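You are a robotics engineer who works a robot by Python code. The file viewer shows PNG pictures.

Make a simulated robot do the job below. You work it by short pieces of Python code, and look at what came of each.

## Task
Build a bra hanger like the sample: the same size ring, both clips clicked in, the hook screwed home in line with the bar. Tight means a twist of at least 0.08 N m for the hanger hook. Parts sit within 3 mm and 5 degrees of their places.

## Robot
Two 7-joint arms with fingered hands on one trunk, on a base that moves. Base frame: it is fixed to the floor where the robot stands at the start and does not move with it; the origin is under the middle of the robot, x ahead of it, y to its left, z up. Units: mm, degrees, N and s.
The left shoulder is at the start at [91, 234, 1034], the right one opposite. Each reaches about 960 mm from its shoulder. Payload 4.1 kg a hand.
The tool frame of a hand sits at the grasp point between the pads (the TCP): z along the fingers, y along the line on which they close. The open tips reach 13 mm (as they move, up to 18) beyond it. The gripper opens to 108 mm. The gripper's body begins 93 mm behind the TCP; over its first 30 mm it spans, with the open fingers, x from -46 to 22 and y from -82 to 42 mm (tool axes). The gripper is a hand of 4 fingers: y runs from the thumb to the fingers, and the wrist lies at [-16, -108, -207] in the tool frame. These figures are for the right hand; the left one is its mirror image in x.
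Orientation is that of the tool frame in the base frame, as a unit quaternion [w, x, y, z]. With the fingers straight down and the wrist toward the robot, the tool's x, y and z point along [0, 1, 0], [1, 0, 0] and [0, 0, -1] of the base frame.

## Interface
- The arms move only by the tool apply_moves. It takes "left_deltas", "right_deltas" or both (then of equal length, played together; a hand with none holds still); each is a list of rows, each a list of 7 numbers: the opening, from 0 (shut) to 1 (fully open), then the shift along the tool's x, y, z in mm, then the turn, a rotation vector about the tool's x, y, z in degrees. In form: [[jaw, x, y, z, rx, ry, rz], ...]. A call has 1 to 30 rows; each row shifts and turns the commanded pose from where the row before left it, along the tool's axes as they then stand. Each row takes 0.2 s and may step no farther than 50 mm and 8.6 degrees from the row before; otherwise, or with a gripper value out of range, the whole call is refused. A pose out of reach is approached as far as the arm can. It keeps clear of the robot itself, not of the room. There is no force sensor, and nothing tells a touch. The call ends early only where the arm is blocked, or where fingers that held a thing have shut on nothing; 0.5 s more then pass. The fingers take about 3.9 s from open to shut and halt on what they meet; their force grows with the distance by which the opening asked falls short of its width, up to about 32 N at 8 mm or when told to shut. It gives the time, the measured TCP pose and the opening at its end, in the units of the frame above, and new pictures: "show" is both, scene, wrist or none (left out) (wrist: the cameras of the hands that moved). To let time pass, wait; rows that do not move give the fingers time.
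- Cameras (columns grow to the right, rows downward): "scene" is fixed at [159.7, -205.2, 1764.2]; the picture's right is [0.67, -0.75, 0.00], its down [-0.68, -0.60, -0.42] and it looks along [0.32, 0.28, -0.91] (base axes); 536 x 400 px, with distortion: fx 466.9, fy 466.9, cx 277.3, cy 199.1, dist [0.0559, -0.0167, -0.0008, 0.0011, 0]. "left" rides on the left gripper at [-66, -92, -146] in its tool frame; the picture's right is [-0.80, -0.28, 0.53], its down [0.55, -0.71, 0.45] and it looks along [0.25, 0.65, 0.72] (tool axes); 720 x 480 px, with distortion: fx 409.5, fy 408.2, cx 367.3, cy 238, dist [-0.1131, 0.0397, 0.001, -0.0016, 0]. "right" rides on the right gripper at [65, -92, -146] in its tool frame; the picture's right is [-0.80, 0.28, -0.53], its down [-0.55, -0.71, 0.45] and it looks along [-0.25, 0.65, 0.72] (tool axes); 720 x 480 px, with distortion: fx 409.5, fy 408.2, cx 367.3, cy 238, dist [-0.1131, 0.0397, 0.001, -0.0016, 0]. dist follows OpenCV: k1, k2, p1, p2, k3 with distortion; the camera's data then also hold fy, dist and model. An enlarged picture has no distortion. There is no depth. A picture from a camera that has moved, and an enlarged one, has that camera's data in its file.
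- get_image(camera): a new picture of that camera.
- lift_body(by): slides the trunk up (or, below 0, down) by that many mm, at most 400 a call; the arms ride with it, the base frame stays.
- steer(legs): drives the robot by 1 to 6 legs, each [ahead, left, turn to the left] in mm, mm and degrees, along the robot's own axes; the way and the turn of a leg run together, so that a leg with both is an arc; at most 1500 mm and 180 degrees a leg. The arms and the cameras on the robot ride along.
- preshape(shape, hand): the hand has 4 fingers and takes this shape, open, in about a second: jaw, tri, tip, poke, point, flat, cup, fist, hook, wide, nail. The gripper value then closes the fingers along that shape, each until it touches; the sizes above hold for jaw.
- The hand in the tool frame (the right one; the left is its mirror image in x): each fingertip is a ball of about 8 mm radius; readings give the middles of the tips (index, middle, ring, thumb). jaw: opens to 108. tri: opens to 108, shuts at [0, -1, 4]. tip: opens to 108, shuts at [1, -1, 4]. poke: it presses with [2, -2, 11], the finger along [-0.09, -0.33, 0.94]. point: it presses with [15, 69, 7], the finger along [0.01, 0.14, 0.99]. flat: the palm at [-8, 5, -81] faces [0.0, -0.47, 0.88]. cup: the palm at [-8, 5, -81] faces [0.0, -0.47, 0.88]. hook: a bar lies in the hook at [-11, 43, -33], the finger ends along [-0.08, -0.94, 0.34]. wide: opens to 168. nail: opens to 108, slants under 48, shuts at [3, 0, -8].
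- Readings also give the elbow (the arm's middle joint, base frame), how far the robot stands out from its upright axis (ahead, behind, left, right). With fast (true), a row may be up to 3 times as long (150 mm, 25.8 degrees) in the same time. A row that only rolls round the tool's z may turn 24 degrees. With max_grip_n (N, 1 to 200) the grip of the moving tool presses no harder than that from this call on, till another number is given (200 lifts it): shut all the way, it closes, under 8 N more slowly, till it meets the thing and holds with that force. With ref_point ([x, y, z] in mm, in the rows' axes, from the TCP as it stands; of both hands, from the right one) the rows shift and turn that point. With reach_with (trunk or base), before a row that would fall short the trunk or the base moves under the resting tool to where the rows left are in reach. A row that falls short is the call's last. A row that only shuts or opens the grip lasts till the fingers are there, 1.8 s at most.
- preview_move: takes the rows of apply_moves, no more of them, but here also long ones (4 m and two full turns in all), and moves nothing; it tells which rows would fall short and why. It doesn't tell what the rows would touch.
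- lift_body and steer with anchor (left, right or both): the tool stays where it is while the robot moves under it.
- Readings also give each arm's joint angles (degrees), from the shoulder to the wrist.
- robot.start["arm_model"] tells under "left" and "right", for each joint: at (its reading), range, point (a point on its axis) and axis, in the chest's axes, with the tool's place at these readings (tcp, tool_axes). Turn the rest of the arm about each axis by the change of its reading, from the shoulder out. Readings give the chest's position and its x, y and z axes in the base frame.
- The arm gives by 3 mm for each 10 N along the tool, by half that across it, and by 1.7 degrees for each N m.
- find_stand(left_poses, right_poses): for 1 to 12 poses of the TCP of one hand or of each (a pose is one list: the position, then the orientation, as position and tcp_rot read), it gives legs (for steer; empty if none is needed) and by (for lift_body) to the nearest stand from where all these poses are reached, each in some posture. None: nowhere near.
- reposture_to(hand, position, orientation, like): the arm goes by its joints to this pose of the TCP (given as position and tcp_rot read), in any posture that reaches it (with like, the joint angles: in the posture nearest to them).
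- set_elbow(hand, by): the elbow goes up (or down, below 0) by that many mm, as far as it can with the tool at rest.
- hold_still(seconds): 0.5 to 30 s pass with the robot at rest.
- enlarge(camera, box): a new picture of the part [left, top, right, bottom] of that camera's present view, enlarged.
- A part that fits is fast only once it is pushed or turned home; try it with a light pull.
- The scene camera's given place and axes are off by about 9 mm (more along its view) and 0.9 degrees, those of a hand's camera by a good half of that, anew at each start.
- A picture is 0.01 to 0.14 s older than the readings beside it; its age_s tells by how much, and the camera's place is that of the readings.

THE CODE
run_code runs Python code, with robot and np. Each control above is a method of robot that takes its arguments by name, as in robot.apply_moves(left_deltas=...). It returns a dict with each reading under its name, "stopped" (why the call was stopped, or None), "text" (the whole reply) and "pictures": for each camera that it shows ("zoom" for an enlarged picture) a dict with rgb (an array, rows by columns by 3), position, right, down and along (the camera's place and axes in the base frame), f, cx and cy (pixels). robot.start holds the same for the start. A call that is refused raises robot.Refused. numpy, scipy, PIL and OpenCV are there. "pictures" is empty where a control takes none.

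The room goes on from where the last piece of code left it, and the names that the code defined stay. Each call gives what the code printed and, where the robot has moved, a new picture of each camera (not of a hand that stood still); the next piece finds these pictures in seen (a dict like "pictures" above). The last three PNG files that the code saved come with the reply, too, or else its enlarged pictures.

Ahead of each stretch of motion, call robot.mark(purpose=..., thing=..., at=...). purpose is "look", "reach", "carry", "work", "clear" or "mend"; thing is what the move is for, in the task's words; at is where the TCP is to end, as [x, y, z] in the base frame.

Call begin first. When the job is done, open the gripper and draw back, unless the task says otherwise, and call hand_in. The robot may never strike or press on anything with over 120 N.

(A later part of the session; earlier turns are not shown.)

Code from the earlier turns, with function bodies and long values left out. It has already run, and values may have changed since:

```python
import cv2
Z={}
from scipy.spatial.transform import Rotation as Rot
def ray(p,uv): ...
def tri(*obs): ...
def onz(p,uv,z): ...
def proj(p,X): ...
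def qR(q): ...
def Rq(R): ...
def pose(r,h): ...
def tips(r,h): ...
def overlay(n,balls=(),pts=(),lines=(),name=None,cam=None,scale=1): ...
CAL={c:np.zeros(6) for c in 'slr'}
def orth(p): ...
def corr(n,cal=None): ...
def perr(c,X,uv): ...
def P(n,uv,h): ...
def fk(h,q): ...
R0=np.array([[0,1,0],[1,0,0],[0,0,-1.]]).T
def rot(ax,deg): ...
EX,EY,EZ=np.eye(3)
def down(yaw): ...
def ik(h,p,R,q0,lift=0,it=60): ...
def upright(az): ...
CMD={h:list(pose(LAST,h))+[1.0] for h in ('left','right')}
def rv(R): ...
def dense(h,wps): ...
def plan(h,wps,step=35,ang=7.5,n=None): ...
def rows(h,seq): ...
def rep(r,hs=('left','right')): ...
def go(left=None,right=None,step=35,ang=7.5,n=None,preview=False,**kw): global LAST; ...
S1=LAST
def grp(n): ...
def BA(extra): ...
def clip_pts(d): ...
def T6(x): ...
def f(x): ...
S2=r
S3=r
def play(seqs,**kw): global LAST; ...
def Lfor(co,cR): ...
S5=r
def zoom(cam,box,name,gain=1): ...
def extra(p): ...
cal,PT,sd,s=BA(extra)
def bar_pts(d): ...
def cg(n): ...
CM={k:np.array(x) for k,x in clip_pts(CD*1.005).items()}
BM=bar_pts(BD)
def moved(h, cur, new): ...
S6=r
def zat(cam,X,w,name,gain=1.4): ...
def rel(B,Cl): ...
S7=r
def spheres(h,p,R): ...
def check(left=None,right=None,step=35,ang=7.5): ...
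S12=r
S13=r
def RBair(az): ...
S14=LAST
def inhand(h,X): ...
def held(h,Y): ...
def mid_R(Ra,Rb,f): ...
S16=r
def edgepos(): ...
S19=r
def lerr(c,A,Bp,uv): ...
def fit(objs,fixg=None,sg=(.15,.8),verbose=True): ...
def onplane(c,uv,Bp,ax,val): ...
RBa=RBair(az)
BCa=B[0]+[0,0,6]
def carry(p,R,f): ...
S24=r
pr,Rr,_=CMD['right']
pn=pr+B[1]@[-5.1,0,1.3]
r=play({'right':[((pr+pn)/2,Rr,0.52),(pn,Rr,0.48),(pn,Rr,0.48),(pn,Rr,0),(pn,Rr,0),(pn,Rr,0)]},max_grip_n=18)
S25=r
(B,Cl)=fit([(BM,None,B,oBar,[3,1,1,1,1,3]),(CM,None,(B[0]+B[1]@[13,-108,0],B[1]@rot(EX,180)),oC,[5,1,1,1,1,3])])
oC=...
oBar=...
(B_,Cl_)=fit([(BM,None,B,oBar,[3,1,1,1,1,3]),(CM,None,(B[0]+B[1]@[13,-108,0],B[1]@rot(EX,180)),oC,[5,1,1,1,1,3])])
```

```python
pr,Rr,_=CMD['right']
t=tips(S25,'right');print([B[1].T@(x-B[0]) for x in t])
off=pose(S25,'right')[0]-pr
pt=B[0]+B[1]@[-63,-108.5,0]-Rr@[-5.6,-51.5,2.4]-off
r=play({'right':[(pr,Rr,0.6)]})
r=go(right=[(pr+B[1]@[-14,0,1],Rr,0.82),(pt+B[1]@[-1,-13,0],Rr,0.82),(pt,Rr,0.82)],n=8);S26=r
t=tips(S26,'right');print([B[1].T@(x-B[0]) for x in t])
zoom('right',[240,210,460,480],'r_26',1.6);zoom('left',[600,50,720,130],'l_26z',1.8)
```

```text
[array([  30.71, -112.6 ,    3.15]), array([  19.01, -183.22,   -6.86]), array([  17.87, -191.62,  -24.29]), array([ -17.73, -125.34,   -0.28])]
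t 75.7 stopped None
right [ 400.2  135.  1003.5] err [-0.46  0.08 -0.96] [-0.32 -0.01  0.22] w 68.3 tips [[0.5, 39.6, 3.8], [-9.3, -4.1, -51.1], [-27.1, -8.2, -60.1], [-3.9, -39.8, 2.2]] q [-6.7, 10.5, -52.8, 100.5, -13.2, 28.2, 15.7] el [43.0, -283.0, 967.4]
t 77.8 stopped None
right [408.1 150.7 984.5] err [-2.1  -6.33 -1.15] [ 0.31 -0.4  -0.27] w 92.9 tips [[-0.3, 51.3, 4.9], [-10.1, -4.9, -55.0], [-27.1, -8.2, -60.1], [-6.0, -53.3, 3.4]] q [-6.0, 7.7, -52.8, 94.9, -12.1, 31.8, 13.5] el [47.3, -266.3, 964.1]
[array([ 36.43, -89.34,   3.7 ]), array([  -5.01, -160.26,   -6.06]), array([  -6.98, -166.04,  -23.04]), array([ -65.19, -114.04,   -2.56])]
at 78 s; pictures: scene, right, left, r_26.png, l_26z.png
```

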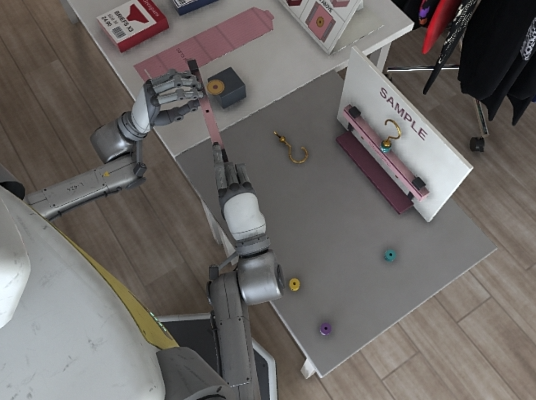

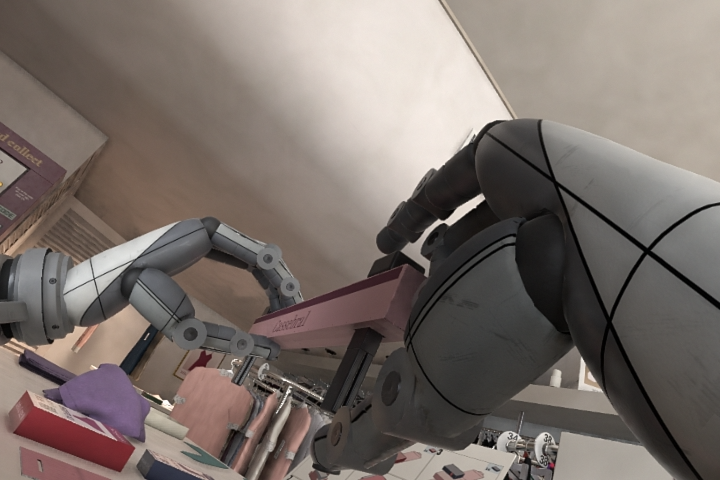

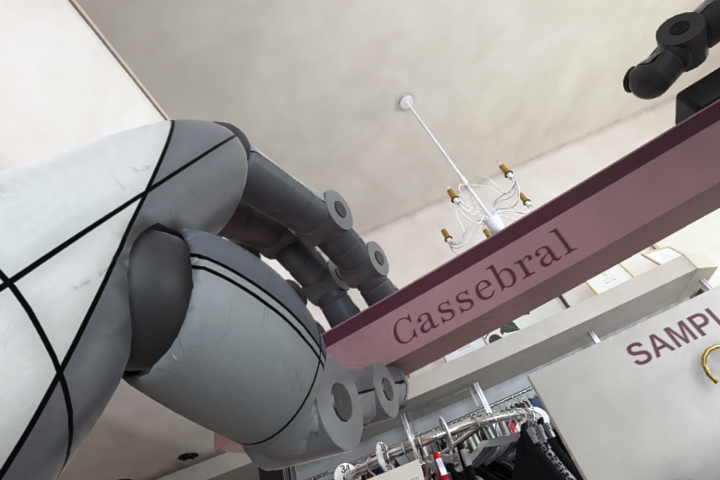

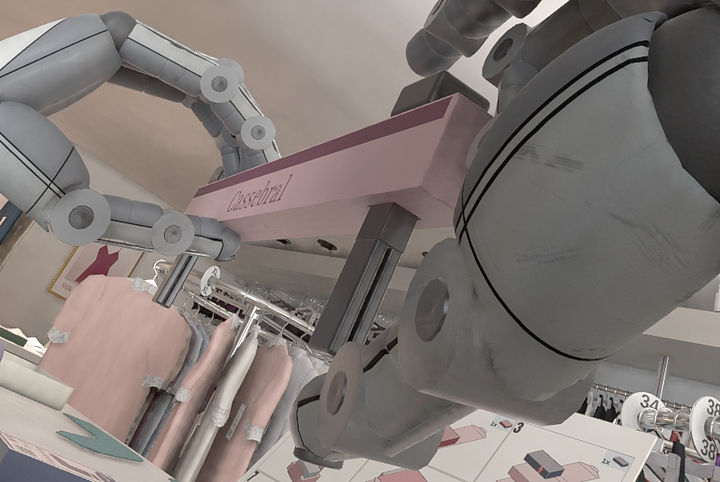

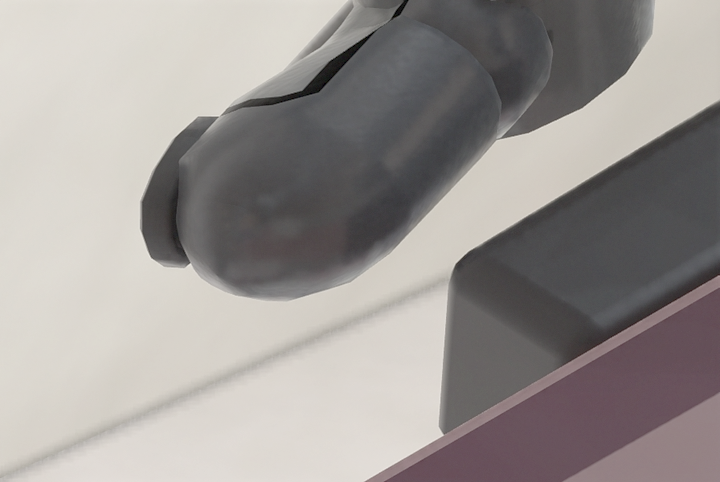

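```python
print(S26['left_position'],S26['left_fingertips'])
pr,Rr,_=CMD['right'];p1=pr+B[1]@[0,-10,0]
r=play({'right':[((pr+p1)/2,Rr,0.82),(p1,Rr,0.82)]});print(r['left_position'],r['left_fingertips'])
t=tips(r,'right');print([B[1].T@(x-B[0]) for x in t])
zoom('right',[240,210,460,480],'r_27',1.6);zoom('left',[600,50,720,130],'l_27z',1.8)
```

```text
[487.9, 288.6, 1004.7] [[-12.7, 14.4, 3.9], [8.3, 16.6, 4.3], [26.5, 17.5, 0.2], [0.5, -20.2, 3.5]]
t 78.7 stopped None
right [403.5 145.7 984.5] err [-1.52 -2.78 -0.8 ] [ 0.03 -0.22 -0.03] w 92.9 tips [[-0.3, 51.3, 4.9], [-9.7, -3.1, -47.4], [-27.1, -8.2, -60.1], [-6.0, -53.3, 3.4]] q [-6.4, 8.6, -52.8, 95.8, -12.3, 31.7, 13.8] el [44.5, -273.4, 962.9]
[489.1, 285.2, 1004.7] [[-7.9, 14.8, 4.8], [8.3, 16.6, 4.3], [26.5, 17.5, 0.2], [0.5, -20.2, 3.5]]
[array([ 36.56, -95.71,   5.09]), array([  -4.44, -159.02,   -4.54]), array([  -6.41, -172.56,  -21.95]), array([ -64.91, -120.98,   -1.23])]
at 79 s; pictures: scene, right, left, r_27.png, l_27z.png
```

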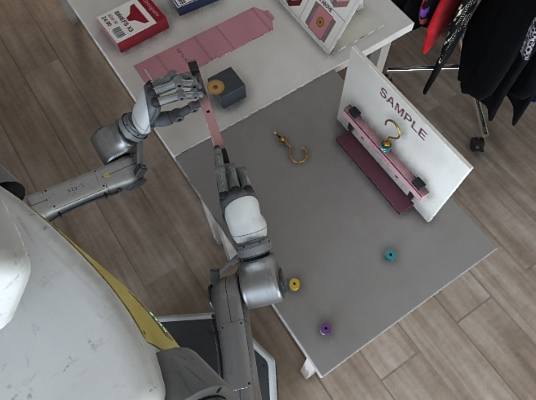

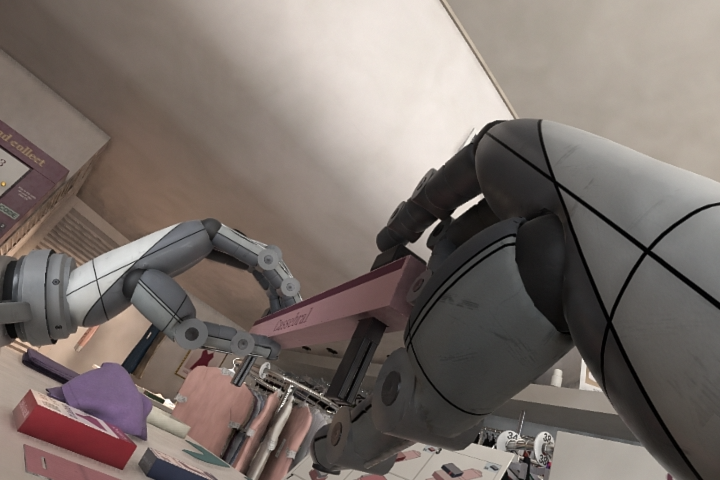

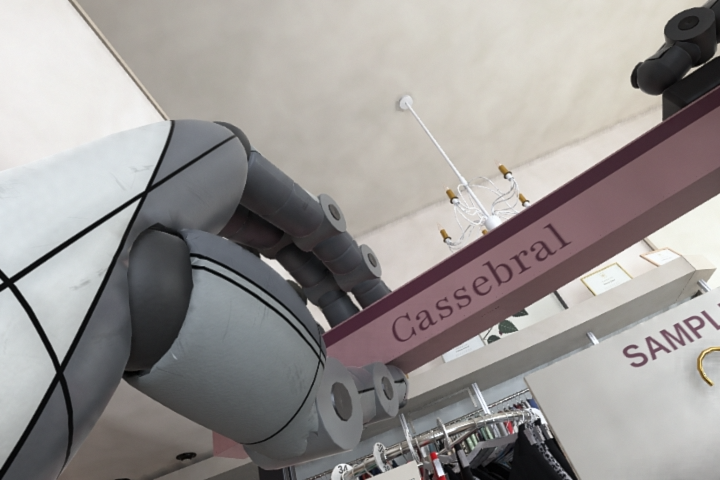

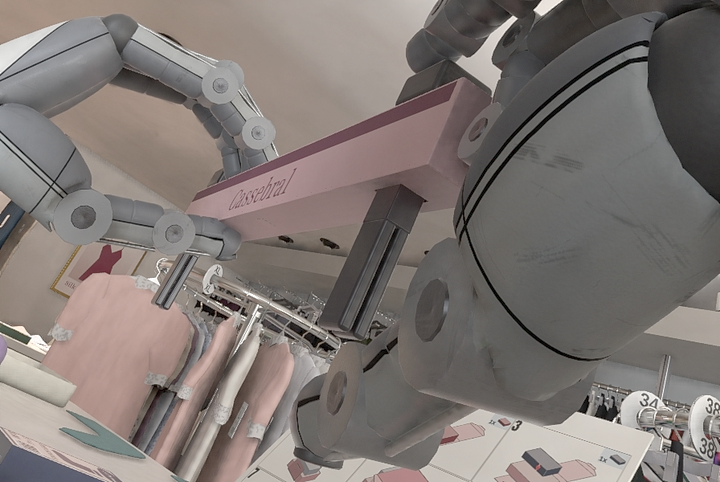

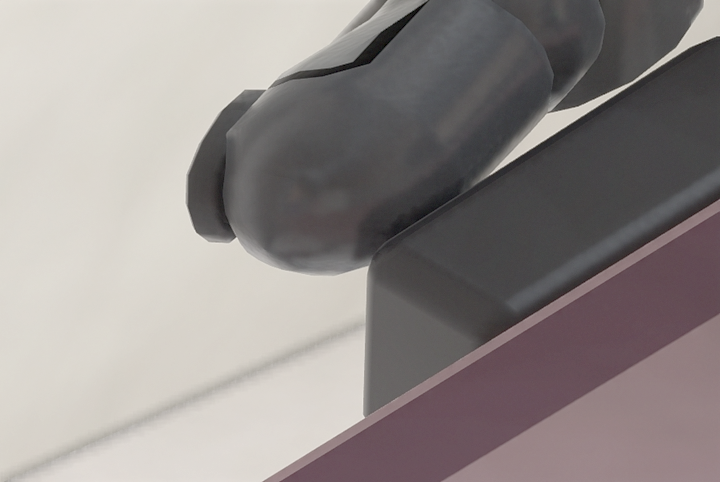

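```python
pr,Rr,_=CMD['right'];ax=B[0]+B[1]@[0,-108,0];D=rot(EZ,30)
p1=pr+B[1]@[3,-14,0];p2=ax+D@(p1-ax)
robot.mark(purpose='mend',thing='second clip',at=[float(x) for x in p2])
r=go(right=[(p1,rot(EZ,4)@Rr,0.92),(p2,D@Rr,0.92)],step=8,ang=7);S28=r
print(r['left_position'],r['left_fingertips'])
t=tips(r,'right');print([B[1].T@(x-B[0]) for x in t])
zoom('right',[170,210,460,480],'r_28',1.6);zoom('left',[480,20,720,260],'l_28',1.6);zat('scene',BCa+RBa@[12,-40,0],150,'s_28',1.2)
```

```text
t 80.6 stopped None
right [403.5 131.9 986.7] err [-0.75  0.21 -1.11] [-0.14  0.16  0.29] w 99.6 tips [[-0.4, 56.8, 4.0], [-8.9, -4.2, -51.2], [-27.1, -8.2, -60.1], [-7.3, -58.0, 1.5]] q [17.7, 21.7, -64.9, 86.9, -6.9, 47.8, 35.1] el [206.7, -350.3, 1005.0]
[487.2, 282.0, 1005.5] [[-5.1, 16.0, 4.5], [10.1, 16.4, 4.3], [27.2, 15.8, 0.2], [0.5, -20.2, 3.5]]
[array([  44.71, -108.58,    5.32]), array([  -2.14, -163.19,  -35.46]), array([  -4.31, -162.31,  -55.98]), array([ -66.56, -130.93,  -13.47])]
at 81 s; pictures: scene, right, left, r_28.png, l_28.png, s_28.png
```

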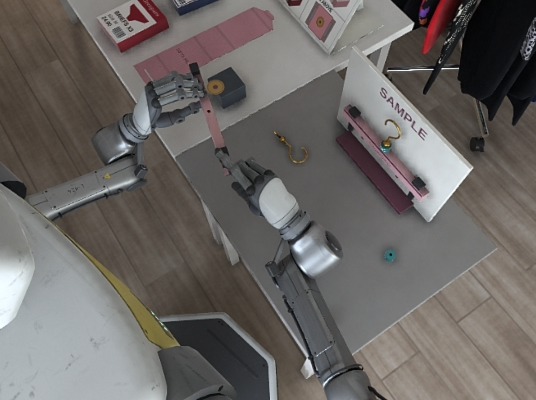

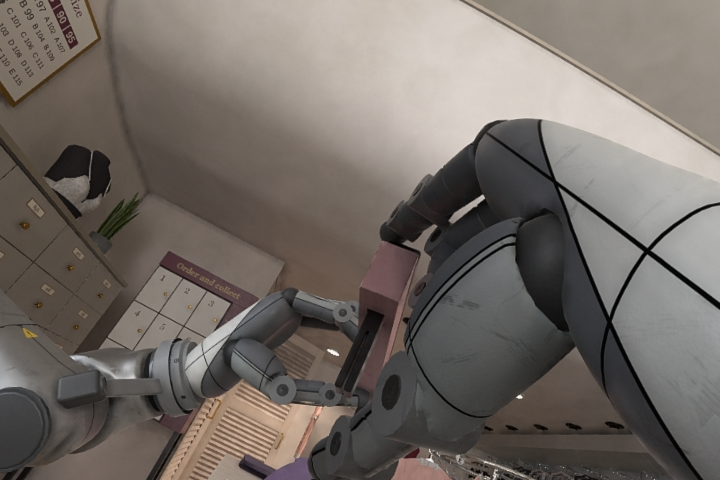

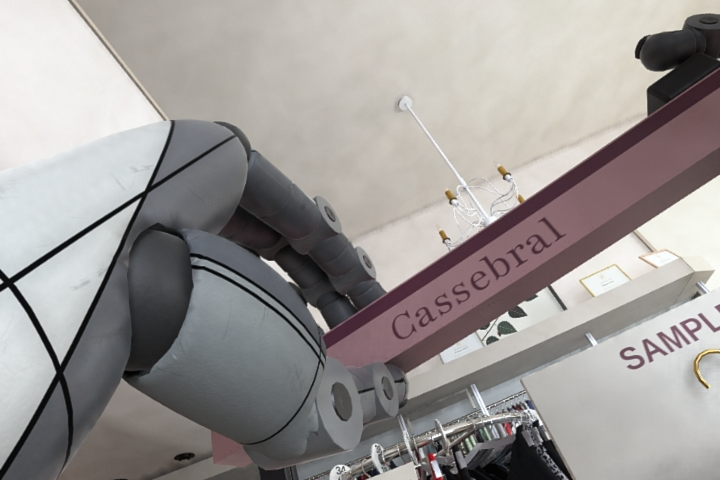

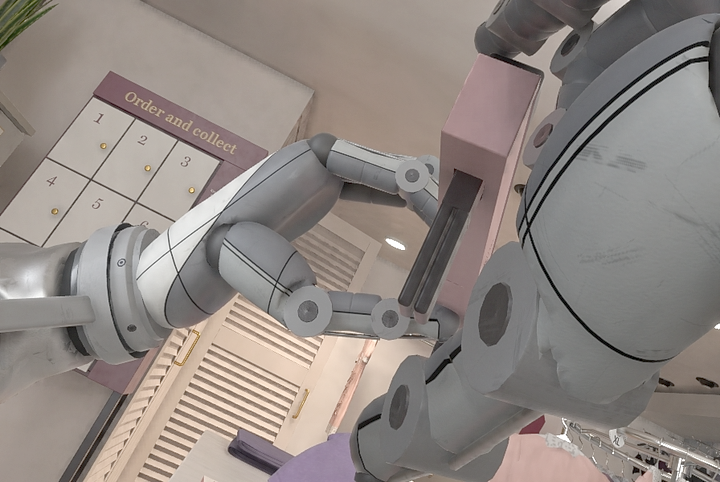

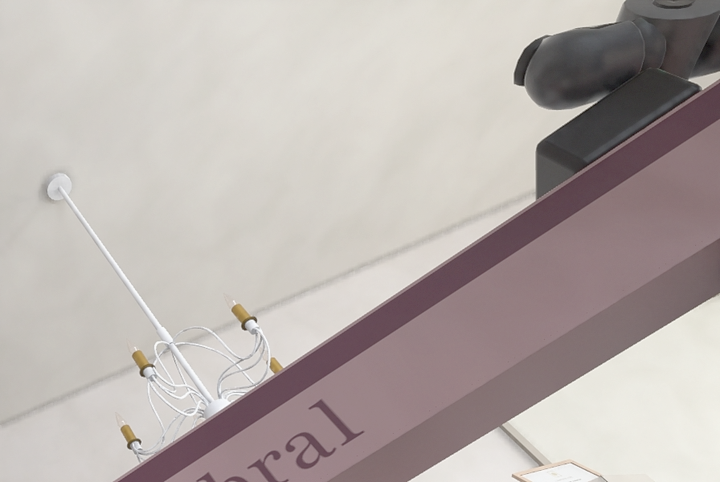

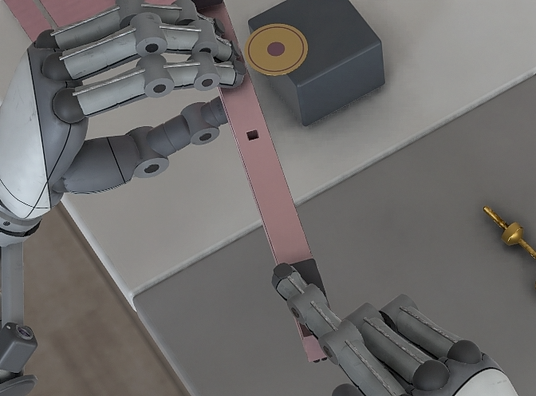

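```python
def edgepos():
    im=robot.enlarge(camera='left',box=[560,90,680,170])['pictures']['zoom']['rgb'].astype(float)
    col=im[:,298:303,1].mean(1);g=-np.diff(cv2.GaussianBlur(col[:,None],(1,5),0).ravel());return int(np.argmax(g))
print(edgepos())
for i in range(4):
    r=robot.hold_still(seconds=0.5);LAST=r;print(r['time_s'],r['left_fingertips'],r['left_width'],edgepos())
```

```text
309
81.1 [[-5.1, 16.0, 4.5], [10.1, 16.4, 4.3], [27.2, 15.8, 0.2], [0.5, -20.2, 3.5]] 17.2 309
81.6 [[-5.1, 16.0, 4.5], [10.1, 16.4, 4.3], [29.0, 16.5, 0.4], [0.5, -20.2, 3.5]] 17.2 296
82.1 [[-5.1, 16.0, 4.5], [10.1, 16.4, 4.3], [29.0, 16.5, 0.4], [0.5, -20.2, 3.5]] 17.2 295
82.6 [[-5.1, 16.0, 4.5], [10.1, 16.4, 4.3], [29.0, 16.5, 0.4], [0.5, -20.2, 3.5]] 17.2 295
at 83 s; pictures: scene, 230_zoom.png, 232_zoom.png, 234_zoom.png
```

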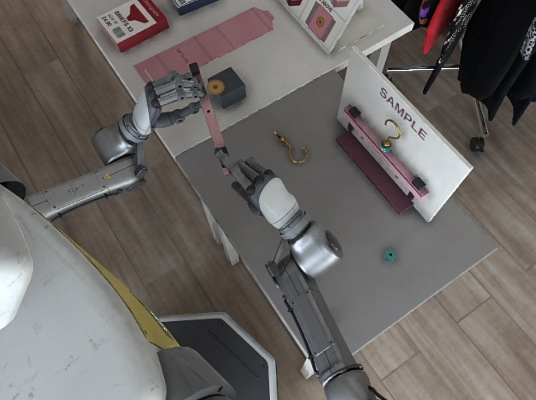

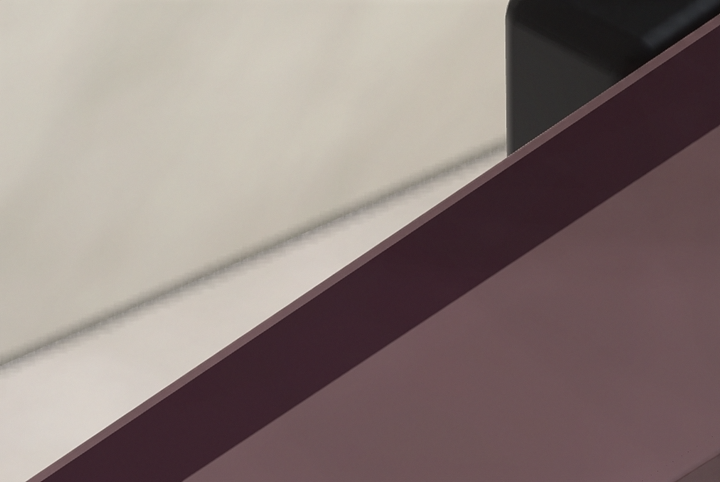

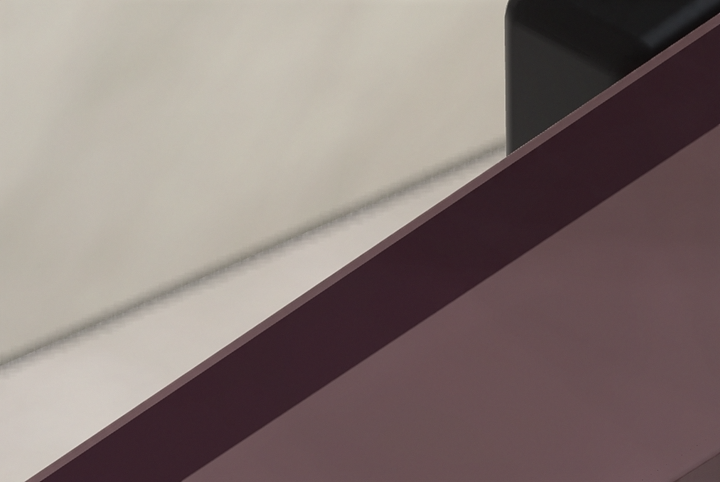

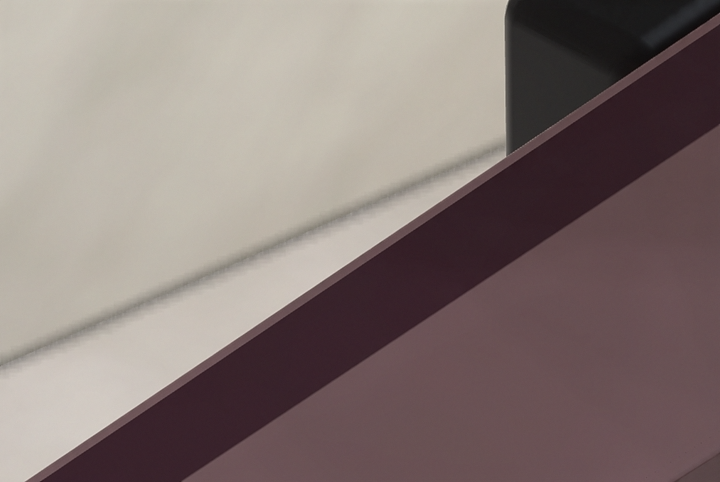

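```python
zoom('right',[230,225,480,435],'r_29',1.6);zoom('left',[480,20,720,260],'l_29',1.6);zat('scene',BCa+RBa@[12,-10,0],170,'s_29',1.2)
```

```text
at 83 s; pictures: r_29.png, l_29.png, s_29.png
```

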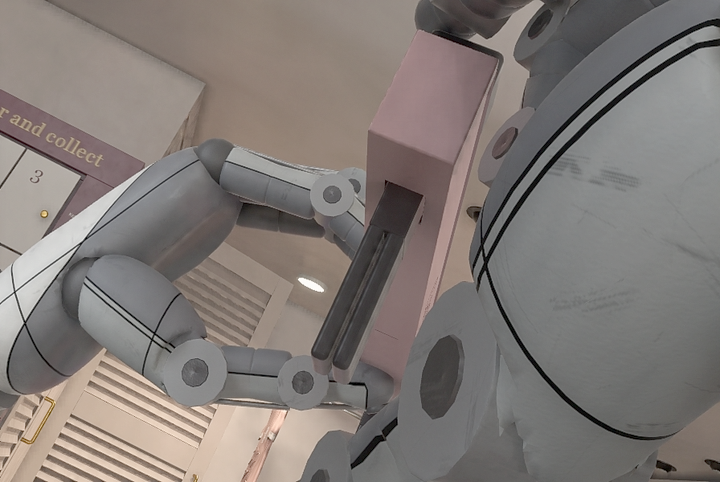

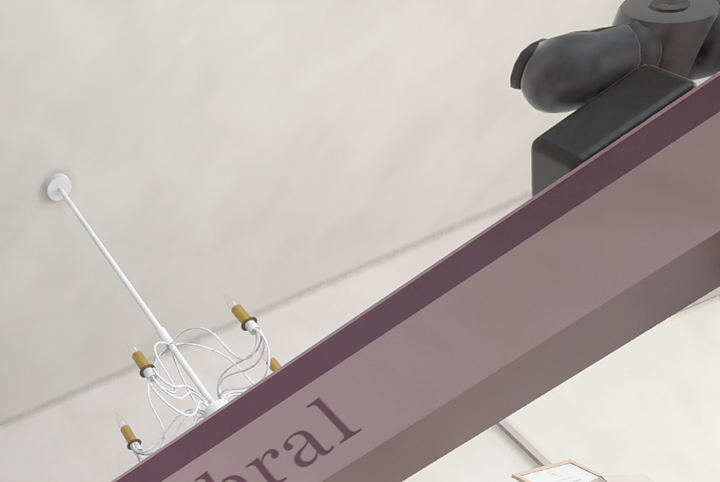

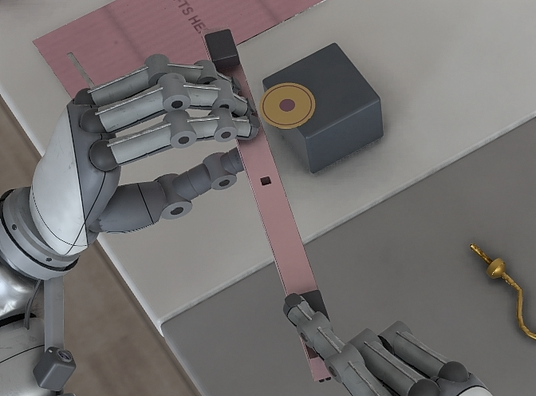

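```python
oBar=[('r_29',dict(Rfb=(368,130),Rbb=(453,166),Rft=(417,29),Rbt=(499,57),slRfbo=(385,180),slRbbo=(425,197))),
('l_29',{'tl':(362,428),('stLt','stRt'):[(117,482),(720,77)],('stLb','stRb'):[(720,113)],('Lbb','Rbb'):[(720,289),(420,482)]}),('s_29',dict(hc=(266,181),Rfb=(313,382)))]
(B,)=fit([(BM,None,B,oBar,[6,3,3,3,3,8])])
print('bar vs level',RBa.T@(B[0]-BCa),rv(RBa.T@B[1]))
print([B[1].T@(x-B[0]) for x in tips(LAST,'right')]);print([B[1].T@(x-B[0]) for x in tips(LAST,'left')])
Y=inhand('left',B);print('in hand now',Y[0],rv(Y[1]@R0))
```

```text
resid r_29 Rfb [-0.57 -0.05]
  resid r_29 Rbt [0.31 0.59]
  resid l_29 tl [0.21 0.55]
  resid l_29 ('Lbb', 'Rbb') [ 0.2  -1.23]
  groups {'l[327.7 299.3 913.4]': array([ 0.09, -0.08, -0.05, -0.67, -0.49,  0.21]), 'r[335.  -27.9 927.6]': array([-0.02, -0.02,  0.06, -0.2 ,  0.26, -0.47])}
bar vs level [ 2.87 -0.32 -1.09] [0.95 0.96 2.27]
[array([  33.97, -111.8 ,    7.62]), array([ -16.25, -163.36,  -33.1 ]), array([ -18.05, -162.63,  -53.66]), array([ -78.37, -126.03,  -12.57])]
[array([18.58, 41.5 ,  0.58]), array([19.5 , 56.68,  0.61]), array([20.18, 75.61,  4.3 ]), array([-17.42,  48.35,   0.88])]
in hand now [-47.73  -0.41   5.11] [ 0.75  0.69 -2.11]
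at 83 s; pictures: none, as the robot has not moved
```

```python
def cylaz(c,uv,ctr,rad=10.9):
    o,d=ray(c,uv);oo=(o-ctr)[:2];dd=d[:2];a=dd@dd;b=oo@dd;t=(-b-np.sqrt(b*b-a*(oo@oo-rad**2)))/a;X=o+t*d-ctr
    return np.degrees(np.arctan2(X[1],X[0])),X[2]
for n,top,z0,e8,eC in (('l_1ring',(347.5,206.5),(374,299),(314,297),(430,262)),('r_15ring',(389.5,199.5),(366,388),(244,325),None)):
    c=corr(n);ct=onz(c,top,815.2);print(n,ct,cylaz(c,z0,ct),cylaz(c,e8,ct))
sv=PT['sLtf']-PT['sRtf'];print('sample front az',np.degrees(np.arctan2(sv[1],sv[0]))+90)
sc_=(PT['sLtf']+PT['sRtf']+PT['sLtb']+PT['sRtb'])/4;c=corr('r_5s')
o,d=ray(c,(321,158));tt=((sc_-o)[:2]@d[:2])/(d[:2]@d[:2]);ct=o+tt*d;print(sc_,ct,cylaz(c,(257,238),ct),cylaz(c,(232,213),ct))
o,d=ray(c,(388,89));print('sample elbow',o+d*((sc_-o)[:2]@d[:2])/(d[:2]@d[:2])-sc_)
zoom('scene',[250,115,340,182],'s_hook2',1.2)
```

```text
l_1ring [ 547.6  -198.04  815.2 ] (np.float64(105.69502671065064), np.float64(-8.698733199767275)) (np.float64(58.16442555850377), np.float64(-9.723794566363267))
r_15ring [ 547.88 -196.5   815.2 ] (np.float64(-71.62539101377587), np.float64(-8.379377351583116)) (np.float64(-118.79397561718268), np.float64(-9.541720353620235))
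sample front az 165.50799857736507
[702.8  -47.31 899.94] [702.73 -47.41 928.83] (np.float64(157.82552754969637), np.float64(-19.038674597049294)) (np.float64(110.31021950870185), np.float64(-19.844667062110716))
sample elbow [ 0.17  0.22 48.15]
at 83 s; pictures: s_hook2.png
```

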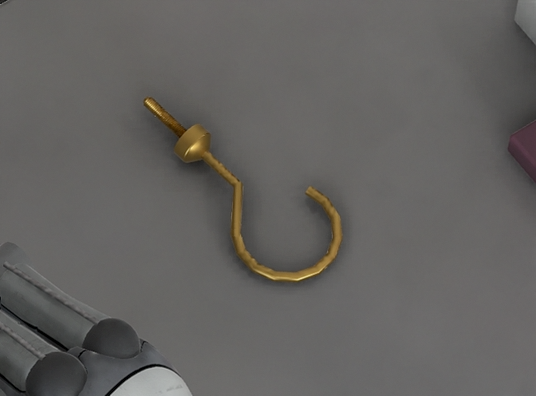

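```python
pr,Rr,_=CMD['right'];off=pose(LAST,'right')[0]-pr
Rt=upright(116);TH=np.array([-7.3,-58,1.5])
pt=B[0]+B[1]@[-65,-107.5,0]-Rt@TH-off
wr=[(pt,Rt,None)]
for p,R,j in plan('right',wr,10,6): print([(B[1].T@(p+off+R@np.array(x)-B[0])).round() for x in ([0,57,4],TH,[0,0,-24],[0,35,-25])])
robot.mark(purpose='work',thing='second clip',at=[float(x) for x in pt+[0,0,9]])
r=go(right=wr,step=10,ang=6);S30=r
print(r['left_fingertips'],edgepos())
zoom('right',[200,260,450,480],'r_30',1.6);zoom('left',[600,40,720,120],'l_30z',1.8)
```

```text
[array([  36., -113.,    8.]), array([ -77., -123.,  -11.]), array([ -16., -142.,  -12.]), array([  19., -139.,   -9.])]
[array([  39., -114.,    9.]), array([ -75., -120.,   -9.]), array([ -14., -140.,  -13.]), array([  20., -138.,  -11.])]
[array([  42., -115.,    9.]), array([ -72., -116.,   -7.]), array([ -12., -138.,  -14.]), array([  23., -137.,  -12.])]
[array([  45., -116.,    9.]), array([ -69., -112.,   -4.]), array([ -10., -135.,  -15.]), array([  25., -135.,  -14.])]
[array([  48., -116.,    8.]), array([ -67., -110.,   -2.]), array([  -9., -132.,  -16.]), array([  26., -133.,  -15.])]
[array([  50., -117.,    8.]), array([ -65., -107.,   -0.]), array([  -8., -130.,  -16.]), array([  27., -132.,  -16.])]
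t 84.3 stopped None
right [ 405.3  139.1 1001.6] err [ 0.94 -0.57  0.1 ] [-0.21  0.2  -0.09] w 99.6 tips [[-0.4, 56.8, 4.0], [-8.9, -4.2, -51.2], [-27.1, -8.2, -60.1], [-7.3, -58.0, 1.5]] q [34.1, 12.3, -75.1, 59.9, -0.1, 83.2, 46.4] el [302.9, -269.0, 1035.5]
[[-5.1, 16.0, 4.5], [10.1, 16.4, 4.3], [29.0, 16.5, 0.4], [0.5, -20.2, 3.5]] 295
at 84 s; pictures: scene, right, r_30.png, l_30z.png
```

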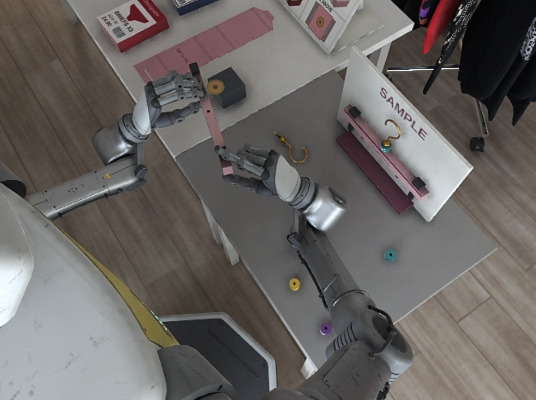

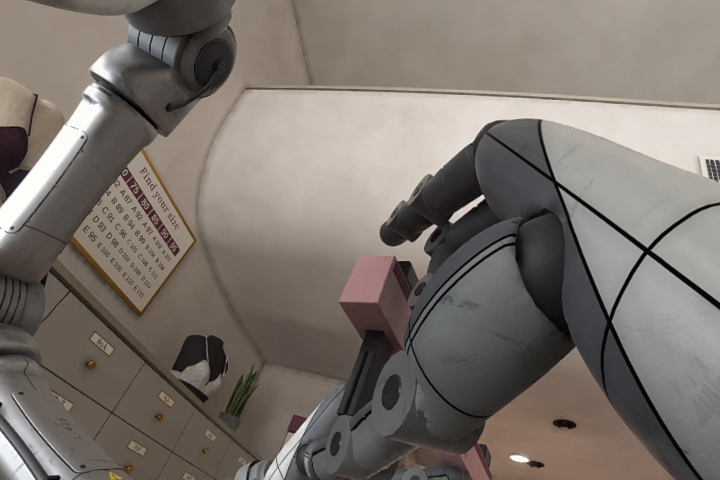

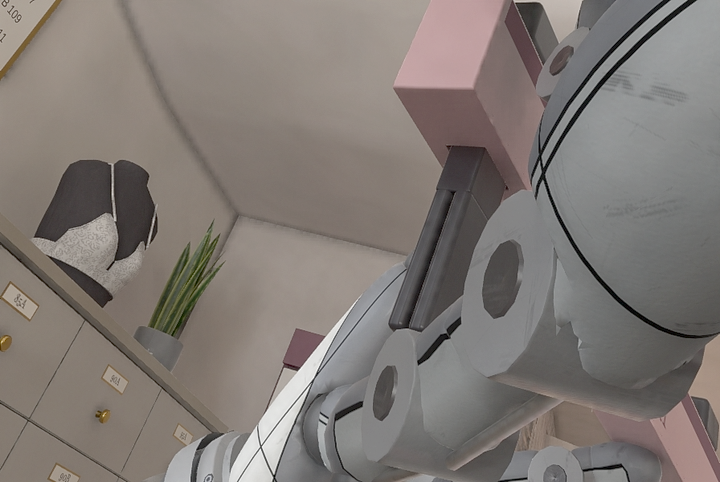

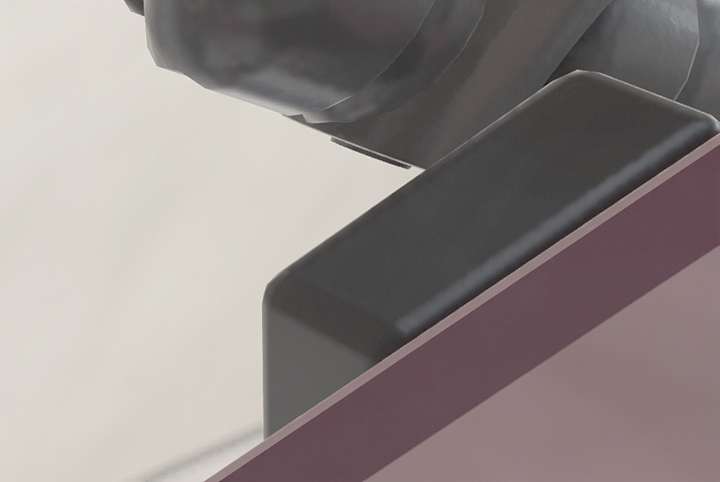

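```python
pr,Rr,j=CMD['right']
r=play({'right':[(pr+[0,0,d],Rr,j) for d in (4,7,10)]})
print(r['left_fingertips'],r['left_position'],edgepos())
zoom('right',[200,260,450,480],'r_31',1.6);zoom('left',[600,40,720,120],'l_31z',1.8)
```

```text
t 85.4 stopped None
right [ 403.6  138.6 1010.4] err [-0.76 -1.07 -1.1 ] [-0.41  0.32 -0.09] w 99.7 tips [[-0.4, 56.8, 4.0], [-8.9, -4.2, -51.2], [-27.1, -8.2, -60.1], [-7.3, -58.0, 1.5]] q [34.0, 13.2, -74.5, 62.7, -0.4, 81.3, 47.1] el [301.1, -278.4, 1036.8]
[[-5.1, 16.0, 4.5], [10.1, 16.4, 4.3], [29.0, 16.5, 0.4], [0.5, -20.2, 3.5]] [487.1, 282.2, 1005.6] 271
at 85 s; pictures: scene, right, r_31.png, l_31z.png
```

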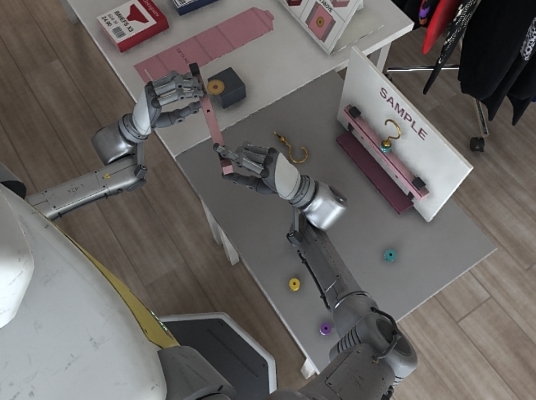

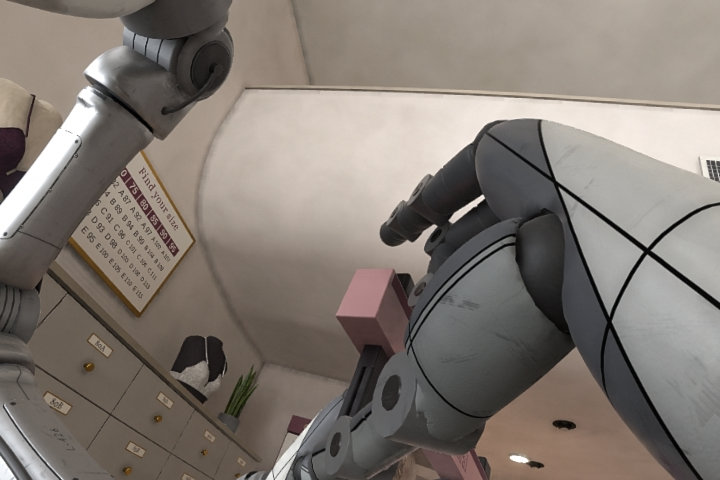

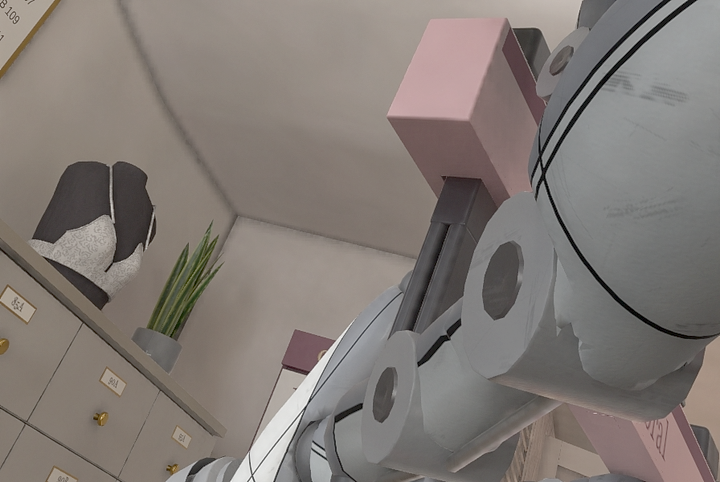

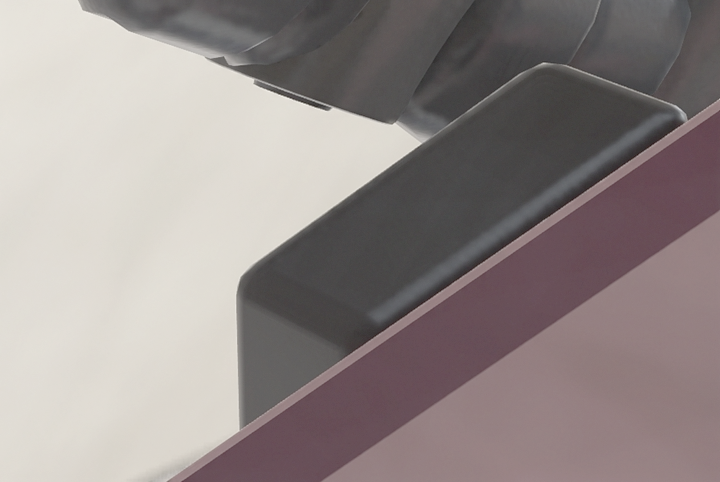

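```python
pr,Rr,j=CMD['right']
RING=np.array([547.8,-197.2,799.5]);Rrg=down(-23)
prg=RING+[0,0,11]-Rrg@[-0.5,-0.4,3.2]
wr=[(pr+[0,0,-6]-6*Rr[:,2],Rr,j),(pr+[0,0,-6]-45*Rr[:,2],mid_R(Rr,Rrg,.06),j),([500,-60,950],mid_R(Rr,Rrg,.6),0.36),(prg+[0,0,33],Rrg,0.36)]
check(None,wr);go(right=wr,preview=True)
```

```text
hands, marginL,R, boardL,R, tableL,R
[[152 166 176 186 196 207 218 230 243 255 269 284 301 319 339 359 371 364 357 352 349 347 346 346]
 [ 48  48  48  49  49  49  49  49  49  49  49  49  49  49  49  49  49  49  49  49  49  49  49  49]
 [ 35  40  45  49  51  54  51  46  41  37  32  29  26  24  22  22  22  23  25  27  29  31  32  29]
 [307 307 307 307 307 307 307 307 307 307 307 307 307 307 307 307 307 307 307 307 307 307 307 307]
 [146 144 146 151 157 166 178 192 188 184 176 167 158 148 139 129 120 112 104  97  90  84  77  72]
 [ 47  47  47  47  47  47  47  47  47  47  47  47  47  47  47  47  47  47  47  47  47  47  47  47]
 [ 49  53  59  65  73  82  93 105 118 132 148 145 141 137 132 125 117 109 100  91  83  74  65  55]]
24 every row is in reach
right fingertips at the last pose, as now bent (base frame): [[600.0, -220.0, 844.0], [540.0, -204.0, 899.0], [530.0, -219.0, 908.0], [492.0, -182.0, 846.0]]
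at 85 s; pictures: scene
```

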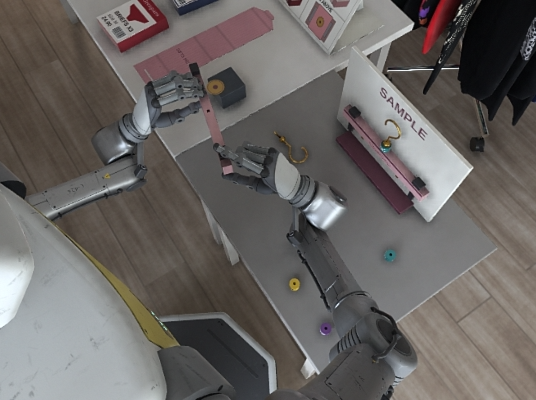

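```python
robot.mark(purpose='reach',thing='size ring 80C',at=[float(x) for x in prg])
r=go(right=wr);S32=r
print(r['left_fingertips'],edgepos())
zoom('right',[270,260,510,420],'r_32',1.3);zat('scene',RING+[0,0,25],90,'s_32',1.2);zat('scene',BCa+RBa@[12,0,0],190,'s_32b',1.2)
```

```text
t 90.7 stopped None
right [ 549.3 -199.2  848.3] err [ 0.94 -2.3   1.6 ] [-0.16  0.03 -0.  ] w 37.7 tips [[0.4, 26.9, 4.6], [-8.9, -4.2, -51.2], [-27.1, -8.2, -60.1], [-1.9, -28.4, 2.8]] q [10.7, 22.3, -39.9, 106.7, -10.5, -85.4, 68.0] el [165.4, -361.1, 994.7]
[[-5.1, 16.0, 4.5], [10.1, 16.4, 4.3], [29.0, 16.5, 0.4], [0.5, -20.2, 3.5]] 287
at 91 s; pictures: scene, right, left, r_32.png, s_32.png, s_32b.png
```

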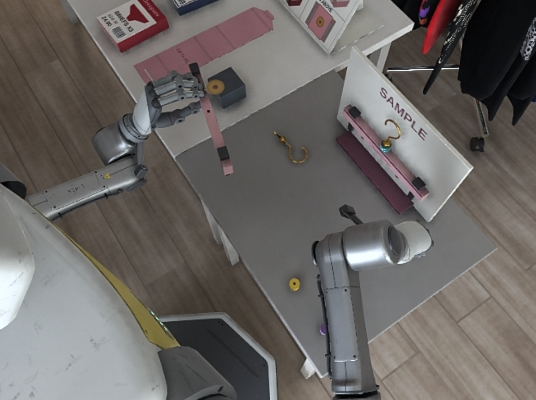

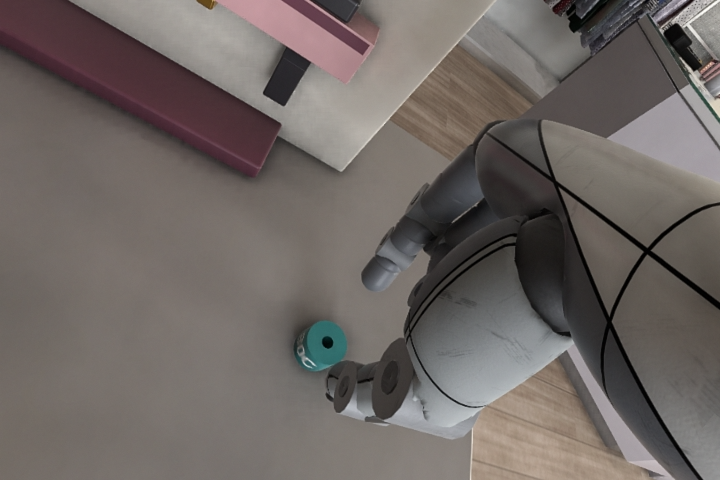

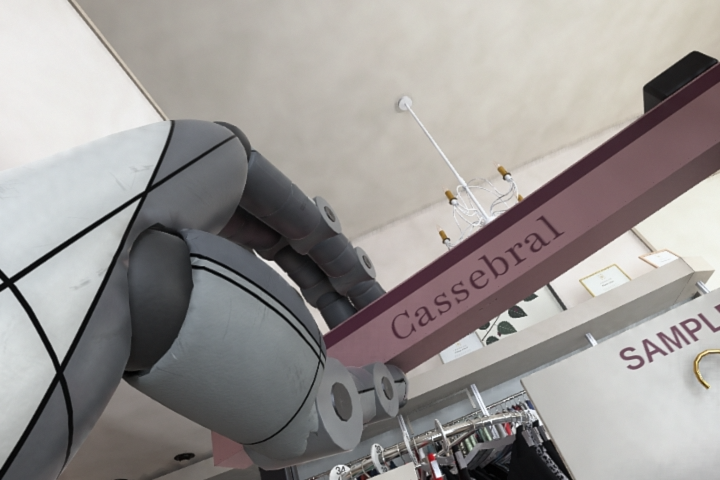

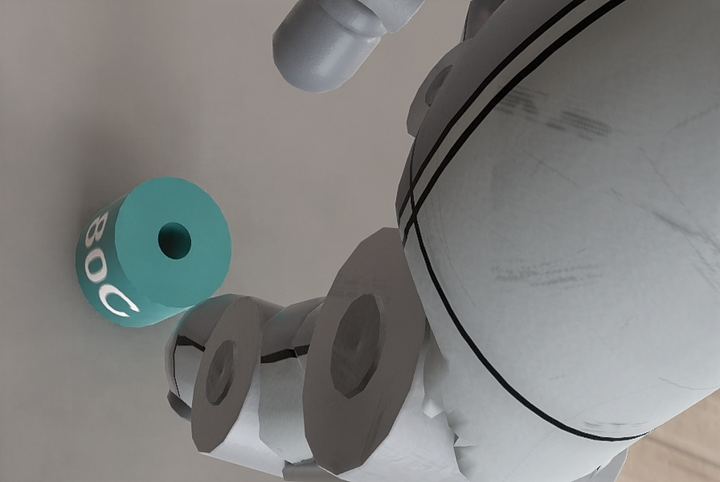

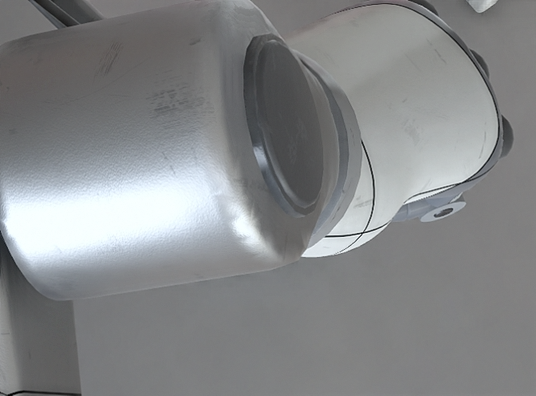

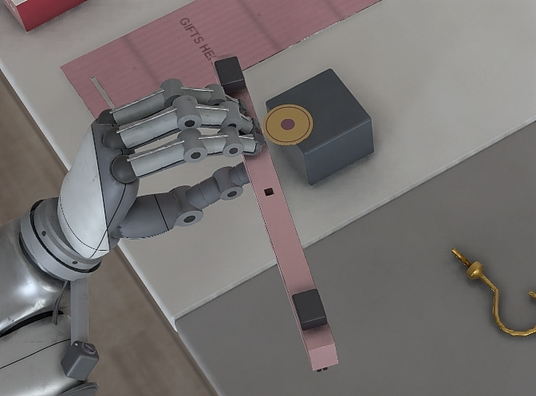

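```python
def toolcam(n):
    # the calibrated camera of picture n, in its own tool frame
    h=n[0];p=dict(Z[n]);s=1 if h=='r' else -1
    M=TC[h];e=CAL[h];R2=M@Rot.from_rotvec(np.radians(e[:3])).as_matrix()
    p['position']=TP[h]+M@e[3:];p['right'],p['down'],p['along']=R2.T;return p
TC={};TP={}
for h,lst in (('right',[('r_5',S5),('r_6',S6),('r_12',S12),('r_13',S13),('r_14',S14),('r_16',S16),('r_19',S19),('r_24',S24),('r_32',S32)]),('left',[('l_1A',S1),('l_2',S2),('l_3',S3),('l_5',S5),('l_7',S7),('l_16',S16),('l_24',S24)])):
    ps=[];Rs=[]
    for n,S in lst:
        p,R=pose(S,h);ps.append(R.T@(Z[n]['position']-p));Rs.append(R.T@orth(Z[n]))
    print(np.array(ps).T);TP[h[0]]=np.median(ps,0);TC[h[0]]=Rot.from_matrix(Rs).mean().as_matrix()
def toolpose(n,g=False):
    c=cg(n) if g else corr(n);t=toolcam(n)
    R=np.stack([c['right'],c['down'],c['along']],1)@np.stack([t['right'],t['down'],t['along']],1).T
    return c['position']-R@t['position'],R
for n,s,a,b,c_,d in (('r_13','s_13',(615,91),(181,136),(531,361),(287,231)),('r_14','s_14',(614,96),(186,163),(532,352),(305,237))):
    p,R=toolpose(n,True);print(R.T@(tri((cg(n),a),(cg(s),b))[0]-p),R.T@(tri((cg(n),c_),(cg(s),d))[0]-p))
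c=corr('r_32');p,R=toolpose('r_32');print(p,CMD['right'][0])
for z in (813.2,815.2,817.2):
    ct=onz(c,(174.5,241),z);print(ct,R.T@(ct-p),[round(float(np.linalg.norm(onz(c,uv,z)-ct)),2) for uv in ((115,240),(231,245),(170,177),(180,307))])
print(onz(toolcam('r_32'),(314,51),4))
```

```text
[[  66.4    66.43   66.01   65.88   66.88   65.03   64.45   66.25   66.25]
 [ -91.64  -93.07  -91.9   -90.48  -90.72  -92.02  -90.25  -91.58  -93.18]
 [-146.4  -147.01 -146.7  -146.88 -146.19 -146.84 -144.76 -146.18 -147.24]]
[[ -66.44  -64.43  -64.63  -64.38  -65.55  -66.54  -66.42]
 [ -89.98  -90.8   -91.9   -91.94  -92.37  -91.03  -91.69]
 [-146.86 -146.66 -146.12 -146.41 -145.04 -143.78 -144.38]]
[-0.01 24.25  5.3 ] [ -0.32 -25.14   1.72]
[-0.33 23.36  4.97] [  0.4  -24.38   1.18]
[ 548.02 -198.85  849.07] [ 548.36 -196.9   846.7 ]
[ 547.4  -198.75  813.2 ] [ 0.03 -0.66 35.87] [11.18, 11.2, 11.26, 11.04]
[ 546.77 -197.7   815.2 ] [ 0.74 -1.66 33.86] [11.05, 11.08, 11.13, 10.92]
[ 546.13 -196.65  817.2 ] [ 1.45 -2.65 31.86] [10.93, 10.95, 11.01, 10.79]
[ 0.88 25.53  4.  ]
at 91 s; pictures: none, as the robot has not moved
```

```python
pr,Rr,j=CMD['right']
r=go(right=[(pr+Rr@[0.7,-1.5,33.2],Rr,0.33)],step=12);S33=r
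zoom('right',[270,255,510,415],'r_33',1.3)
```

```text
t 92.0 stopped None
right [ 546.3 -195.8  814.2] err [-0.96 -0.13  0.7 ] [-0.25 -0.03  0.16] w 37.3 tips [[-0.6, 26.0, 4.0], [-8.9, -4.2, -51.2], [-27.3, -7.4, -59.4], [-1.9, -25.7, 2.6]] q [9.6, 21.3, -41.0, 101.7, -12.4, -80.3, 69.7] el [159.9, -356.4, 990.6]
at 92 s; pictures: scene, right, r_33.png
```

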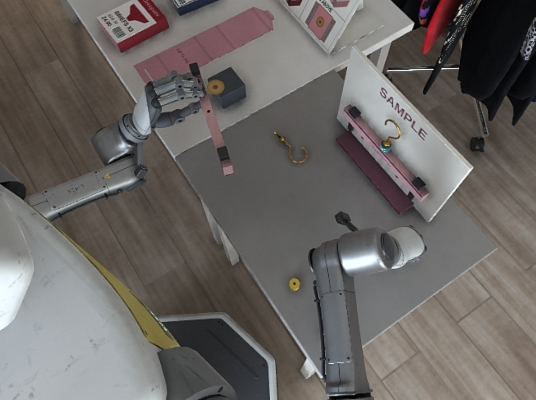

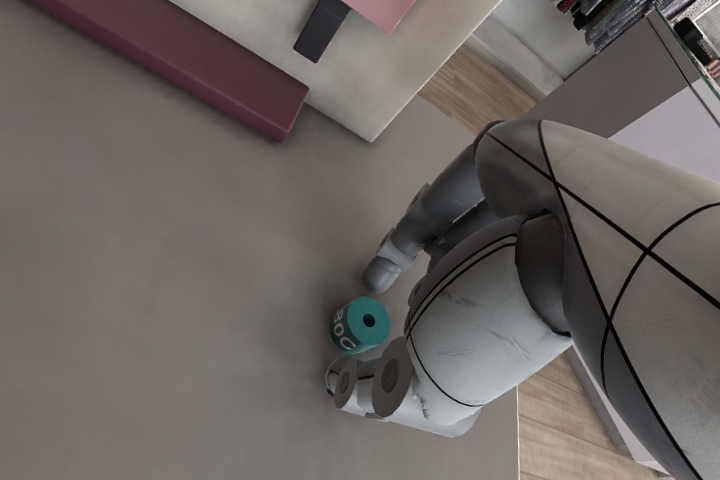

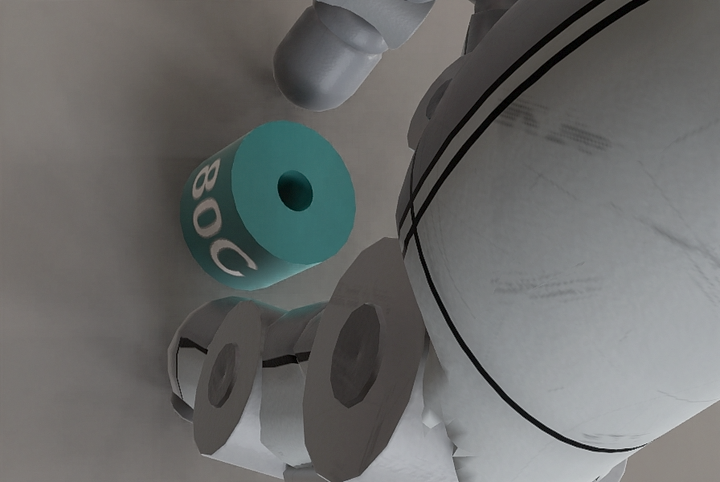

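```python
c=toolcam('r_33')
for z in (-2,0,2):
    ct=onz(c,(295,190.5),z);print(ct,[round(float(np.linalg.norm(onz(c,uv,z)-ct)),2) for uv in ((232,180),(355,203),(287,121),(303,264))])
ct=onz(c,(295,190.5),0)
assert np.abs(ct[:2]).max()<1.3
pr,Rr,j=CMD['right']
r=play({'right':[(pr,Rr,0),(pr,Rr,0)]},max_grip_n=8);S34=r
zoom('right',[270,255,510,415],'r_34',1.3)
```

```text
[-0.42 -0.6  -2.  ] [10.75, 10.83, 10.89, 10.87]
[-1.32  0.65  0.  ] [10.9, 10.98, 11.04, 11.03]
[-2.22  1.91  2.  ] [11.05, 11.13, 11.19, 11.18]
Traceback (most recent call last):
  File "code89", line 6, in <module>
    assert np.abs(ct[:2]).max()<1.3
           ^^^^^^^^^^^^^^^^^^^^^^^^
AssertionError
at 92 s; pictures: none, as the robot has not moved
```

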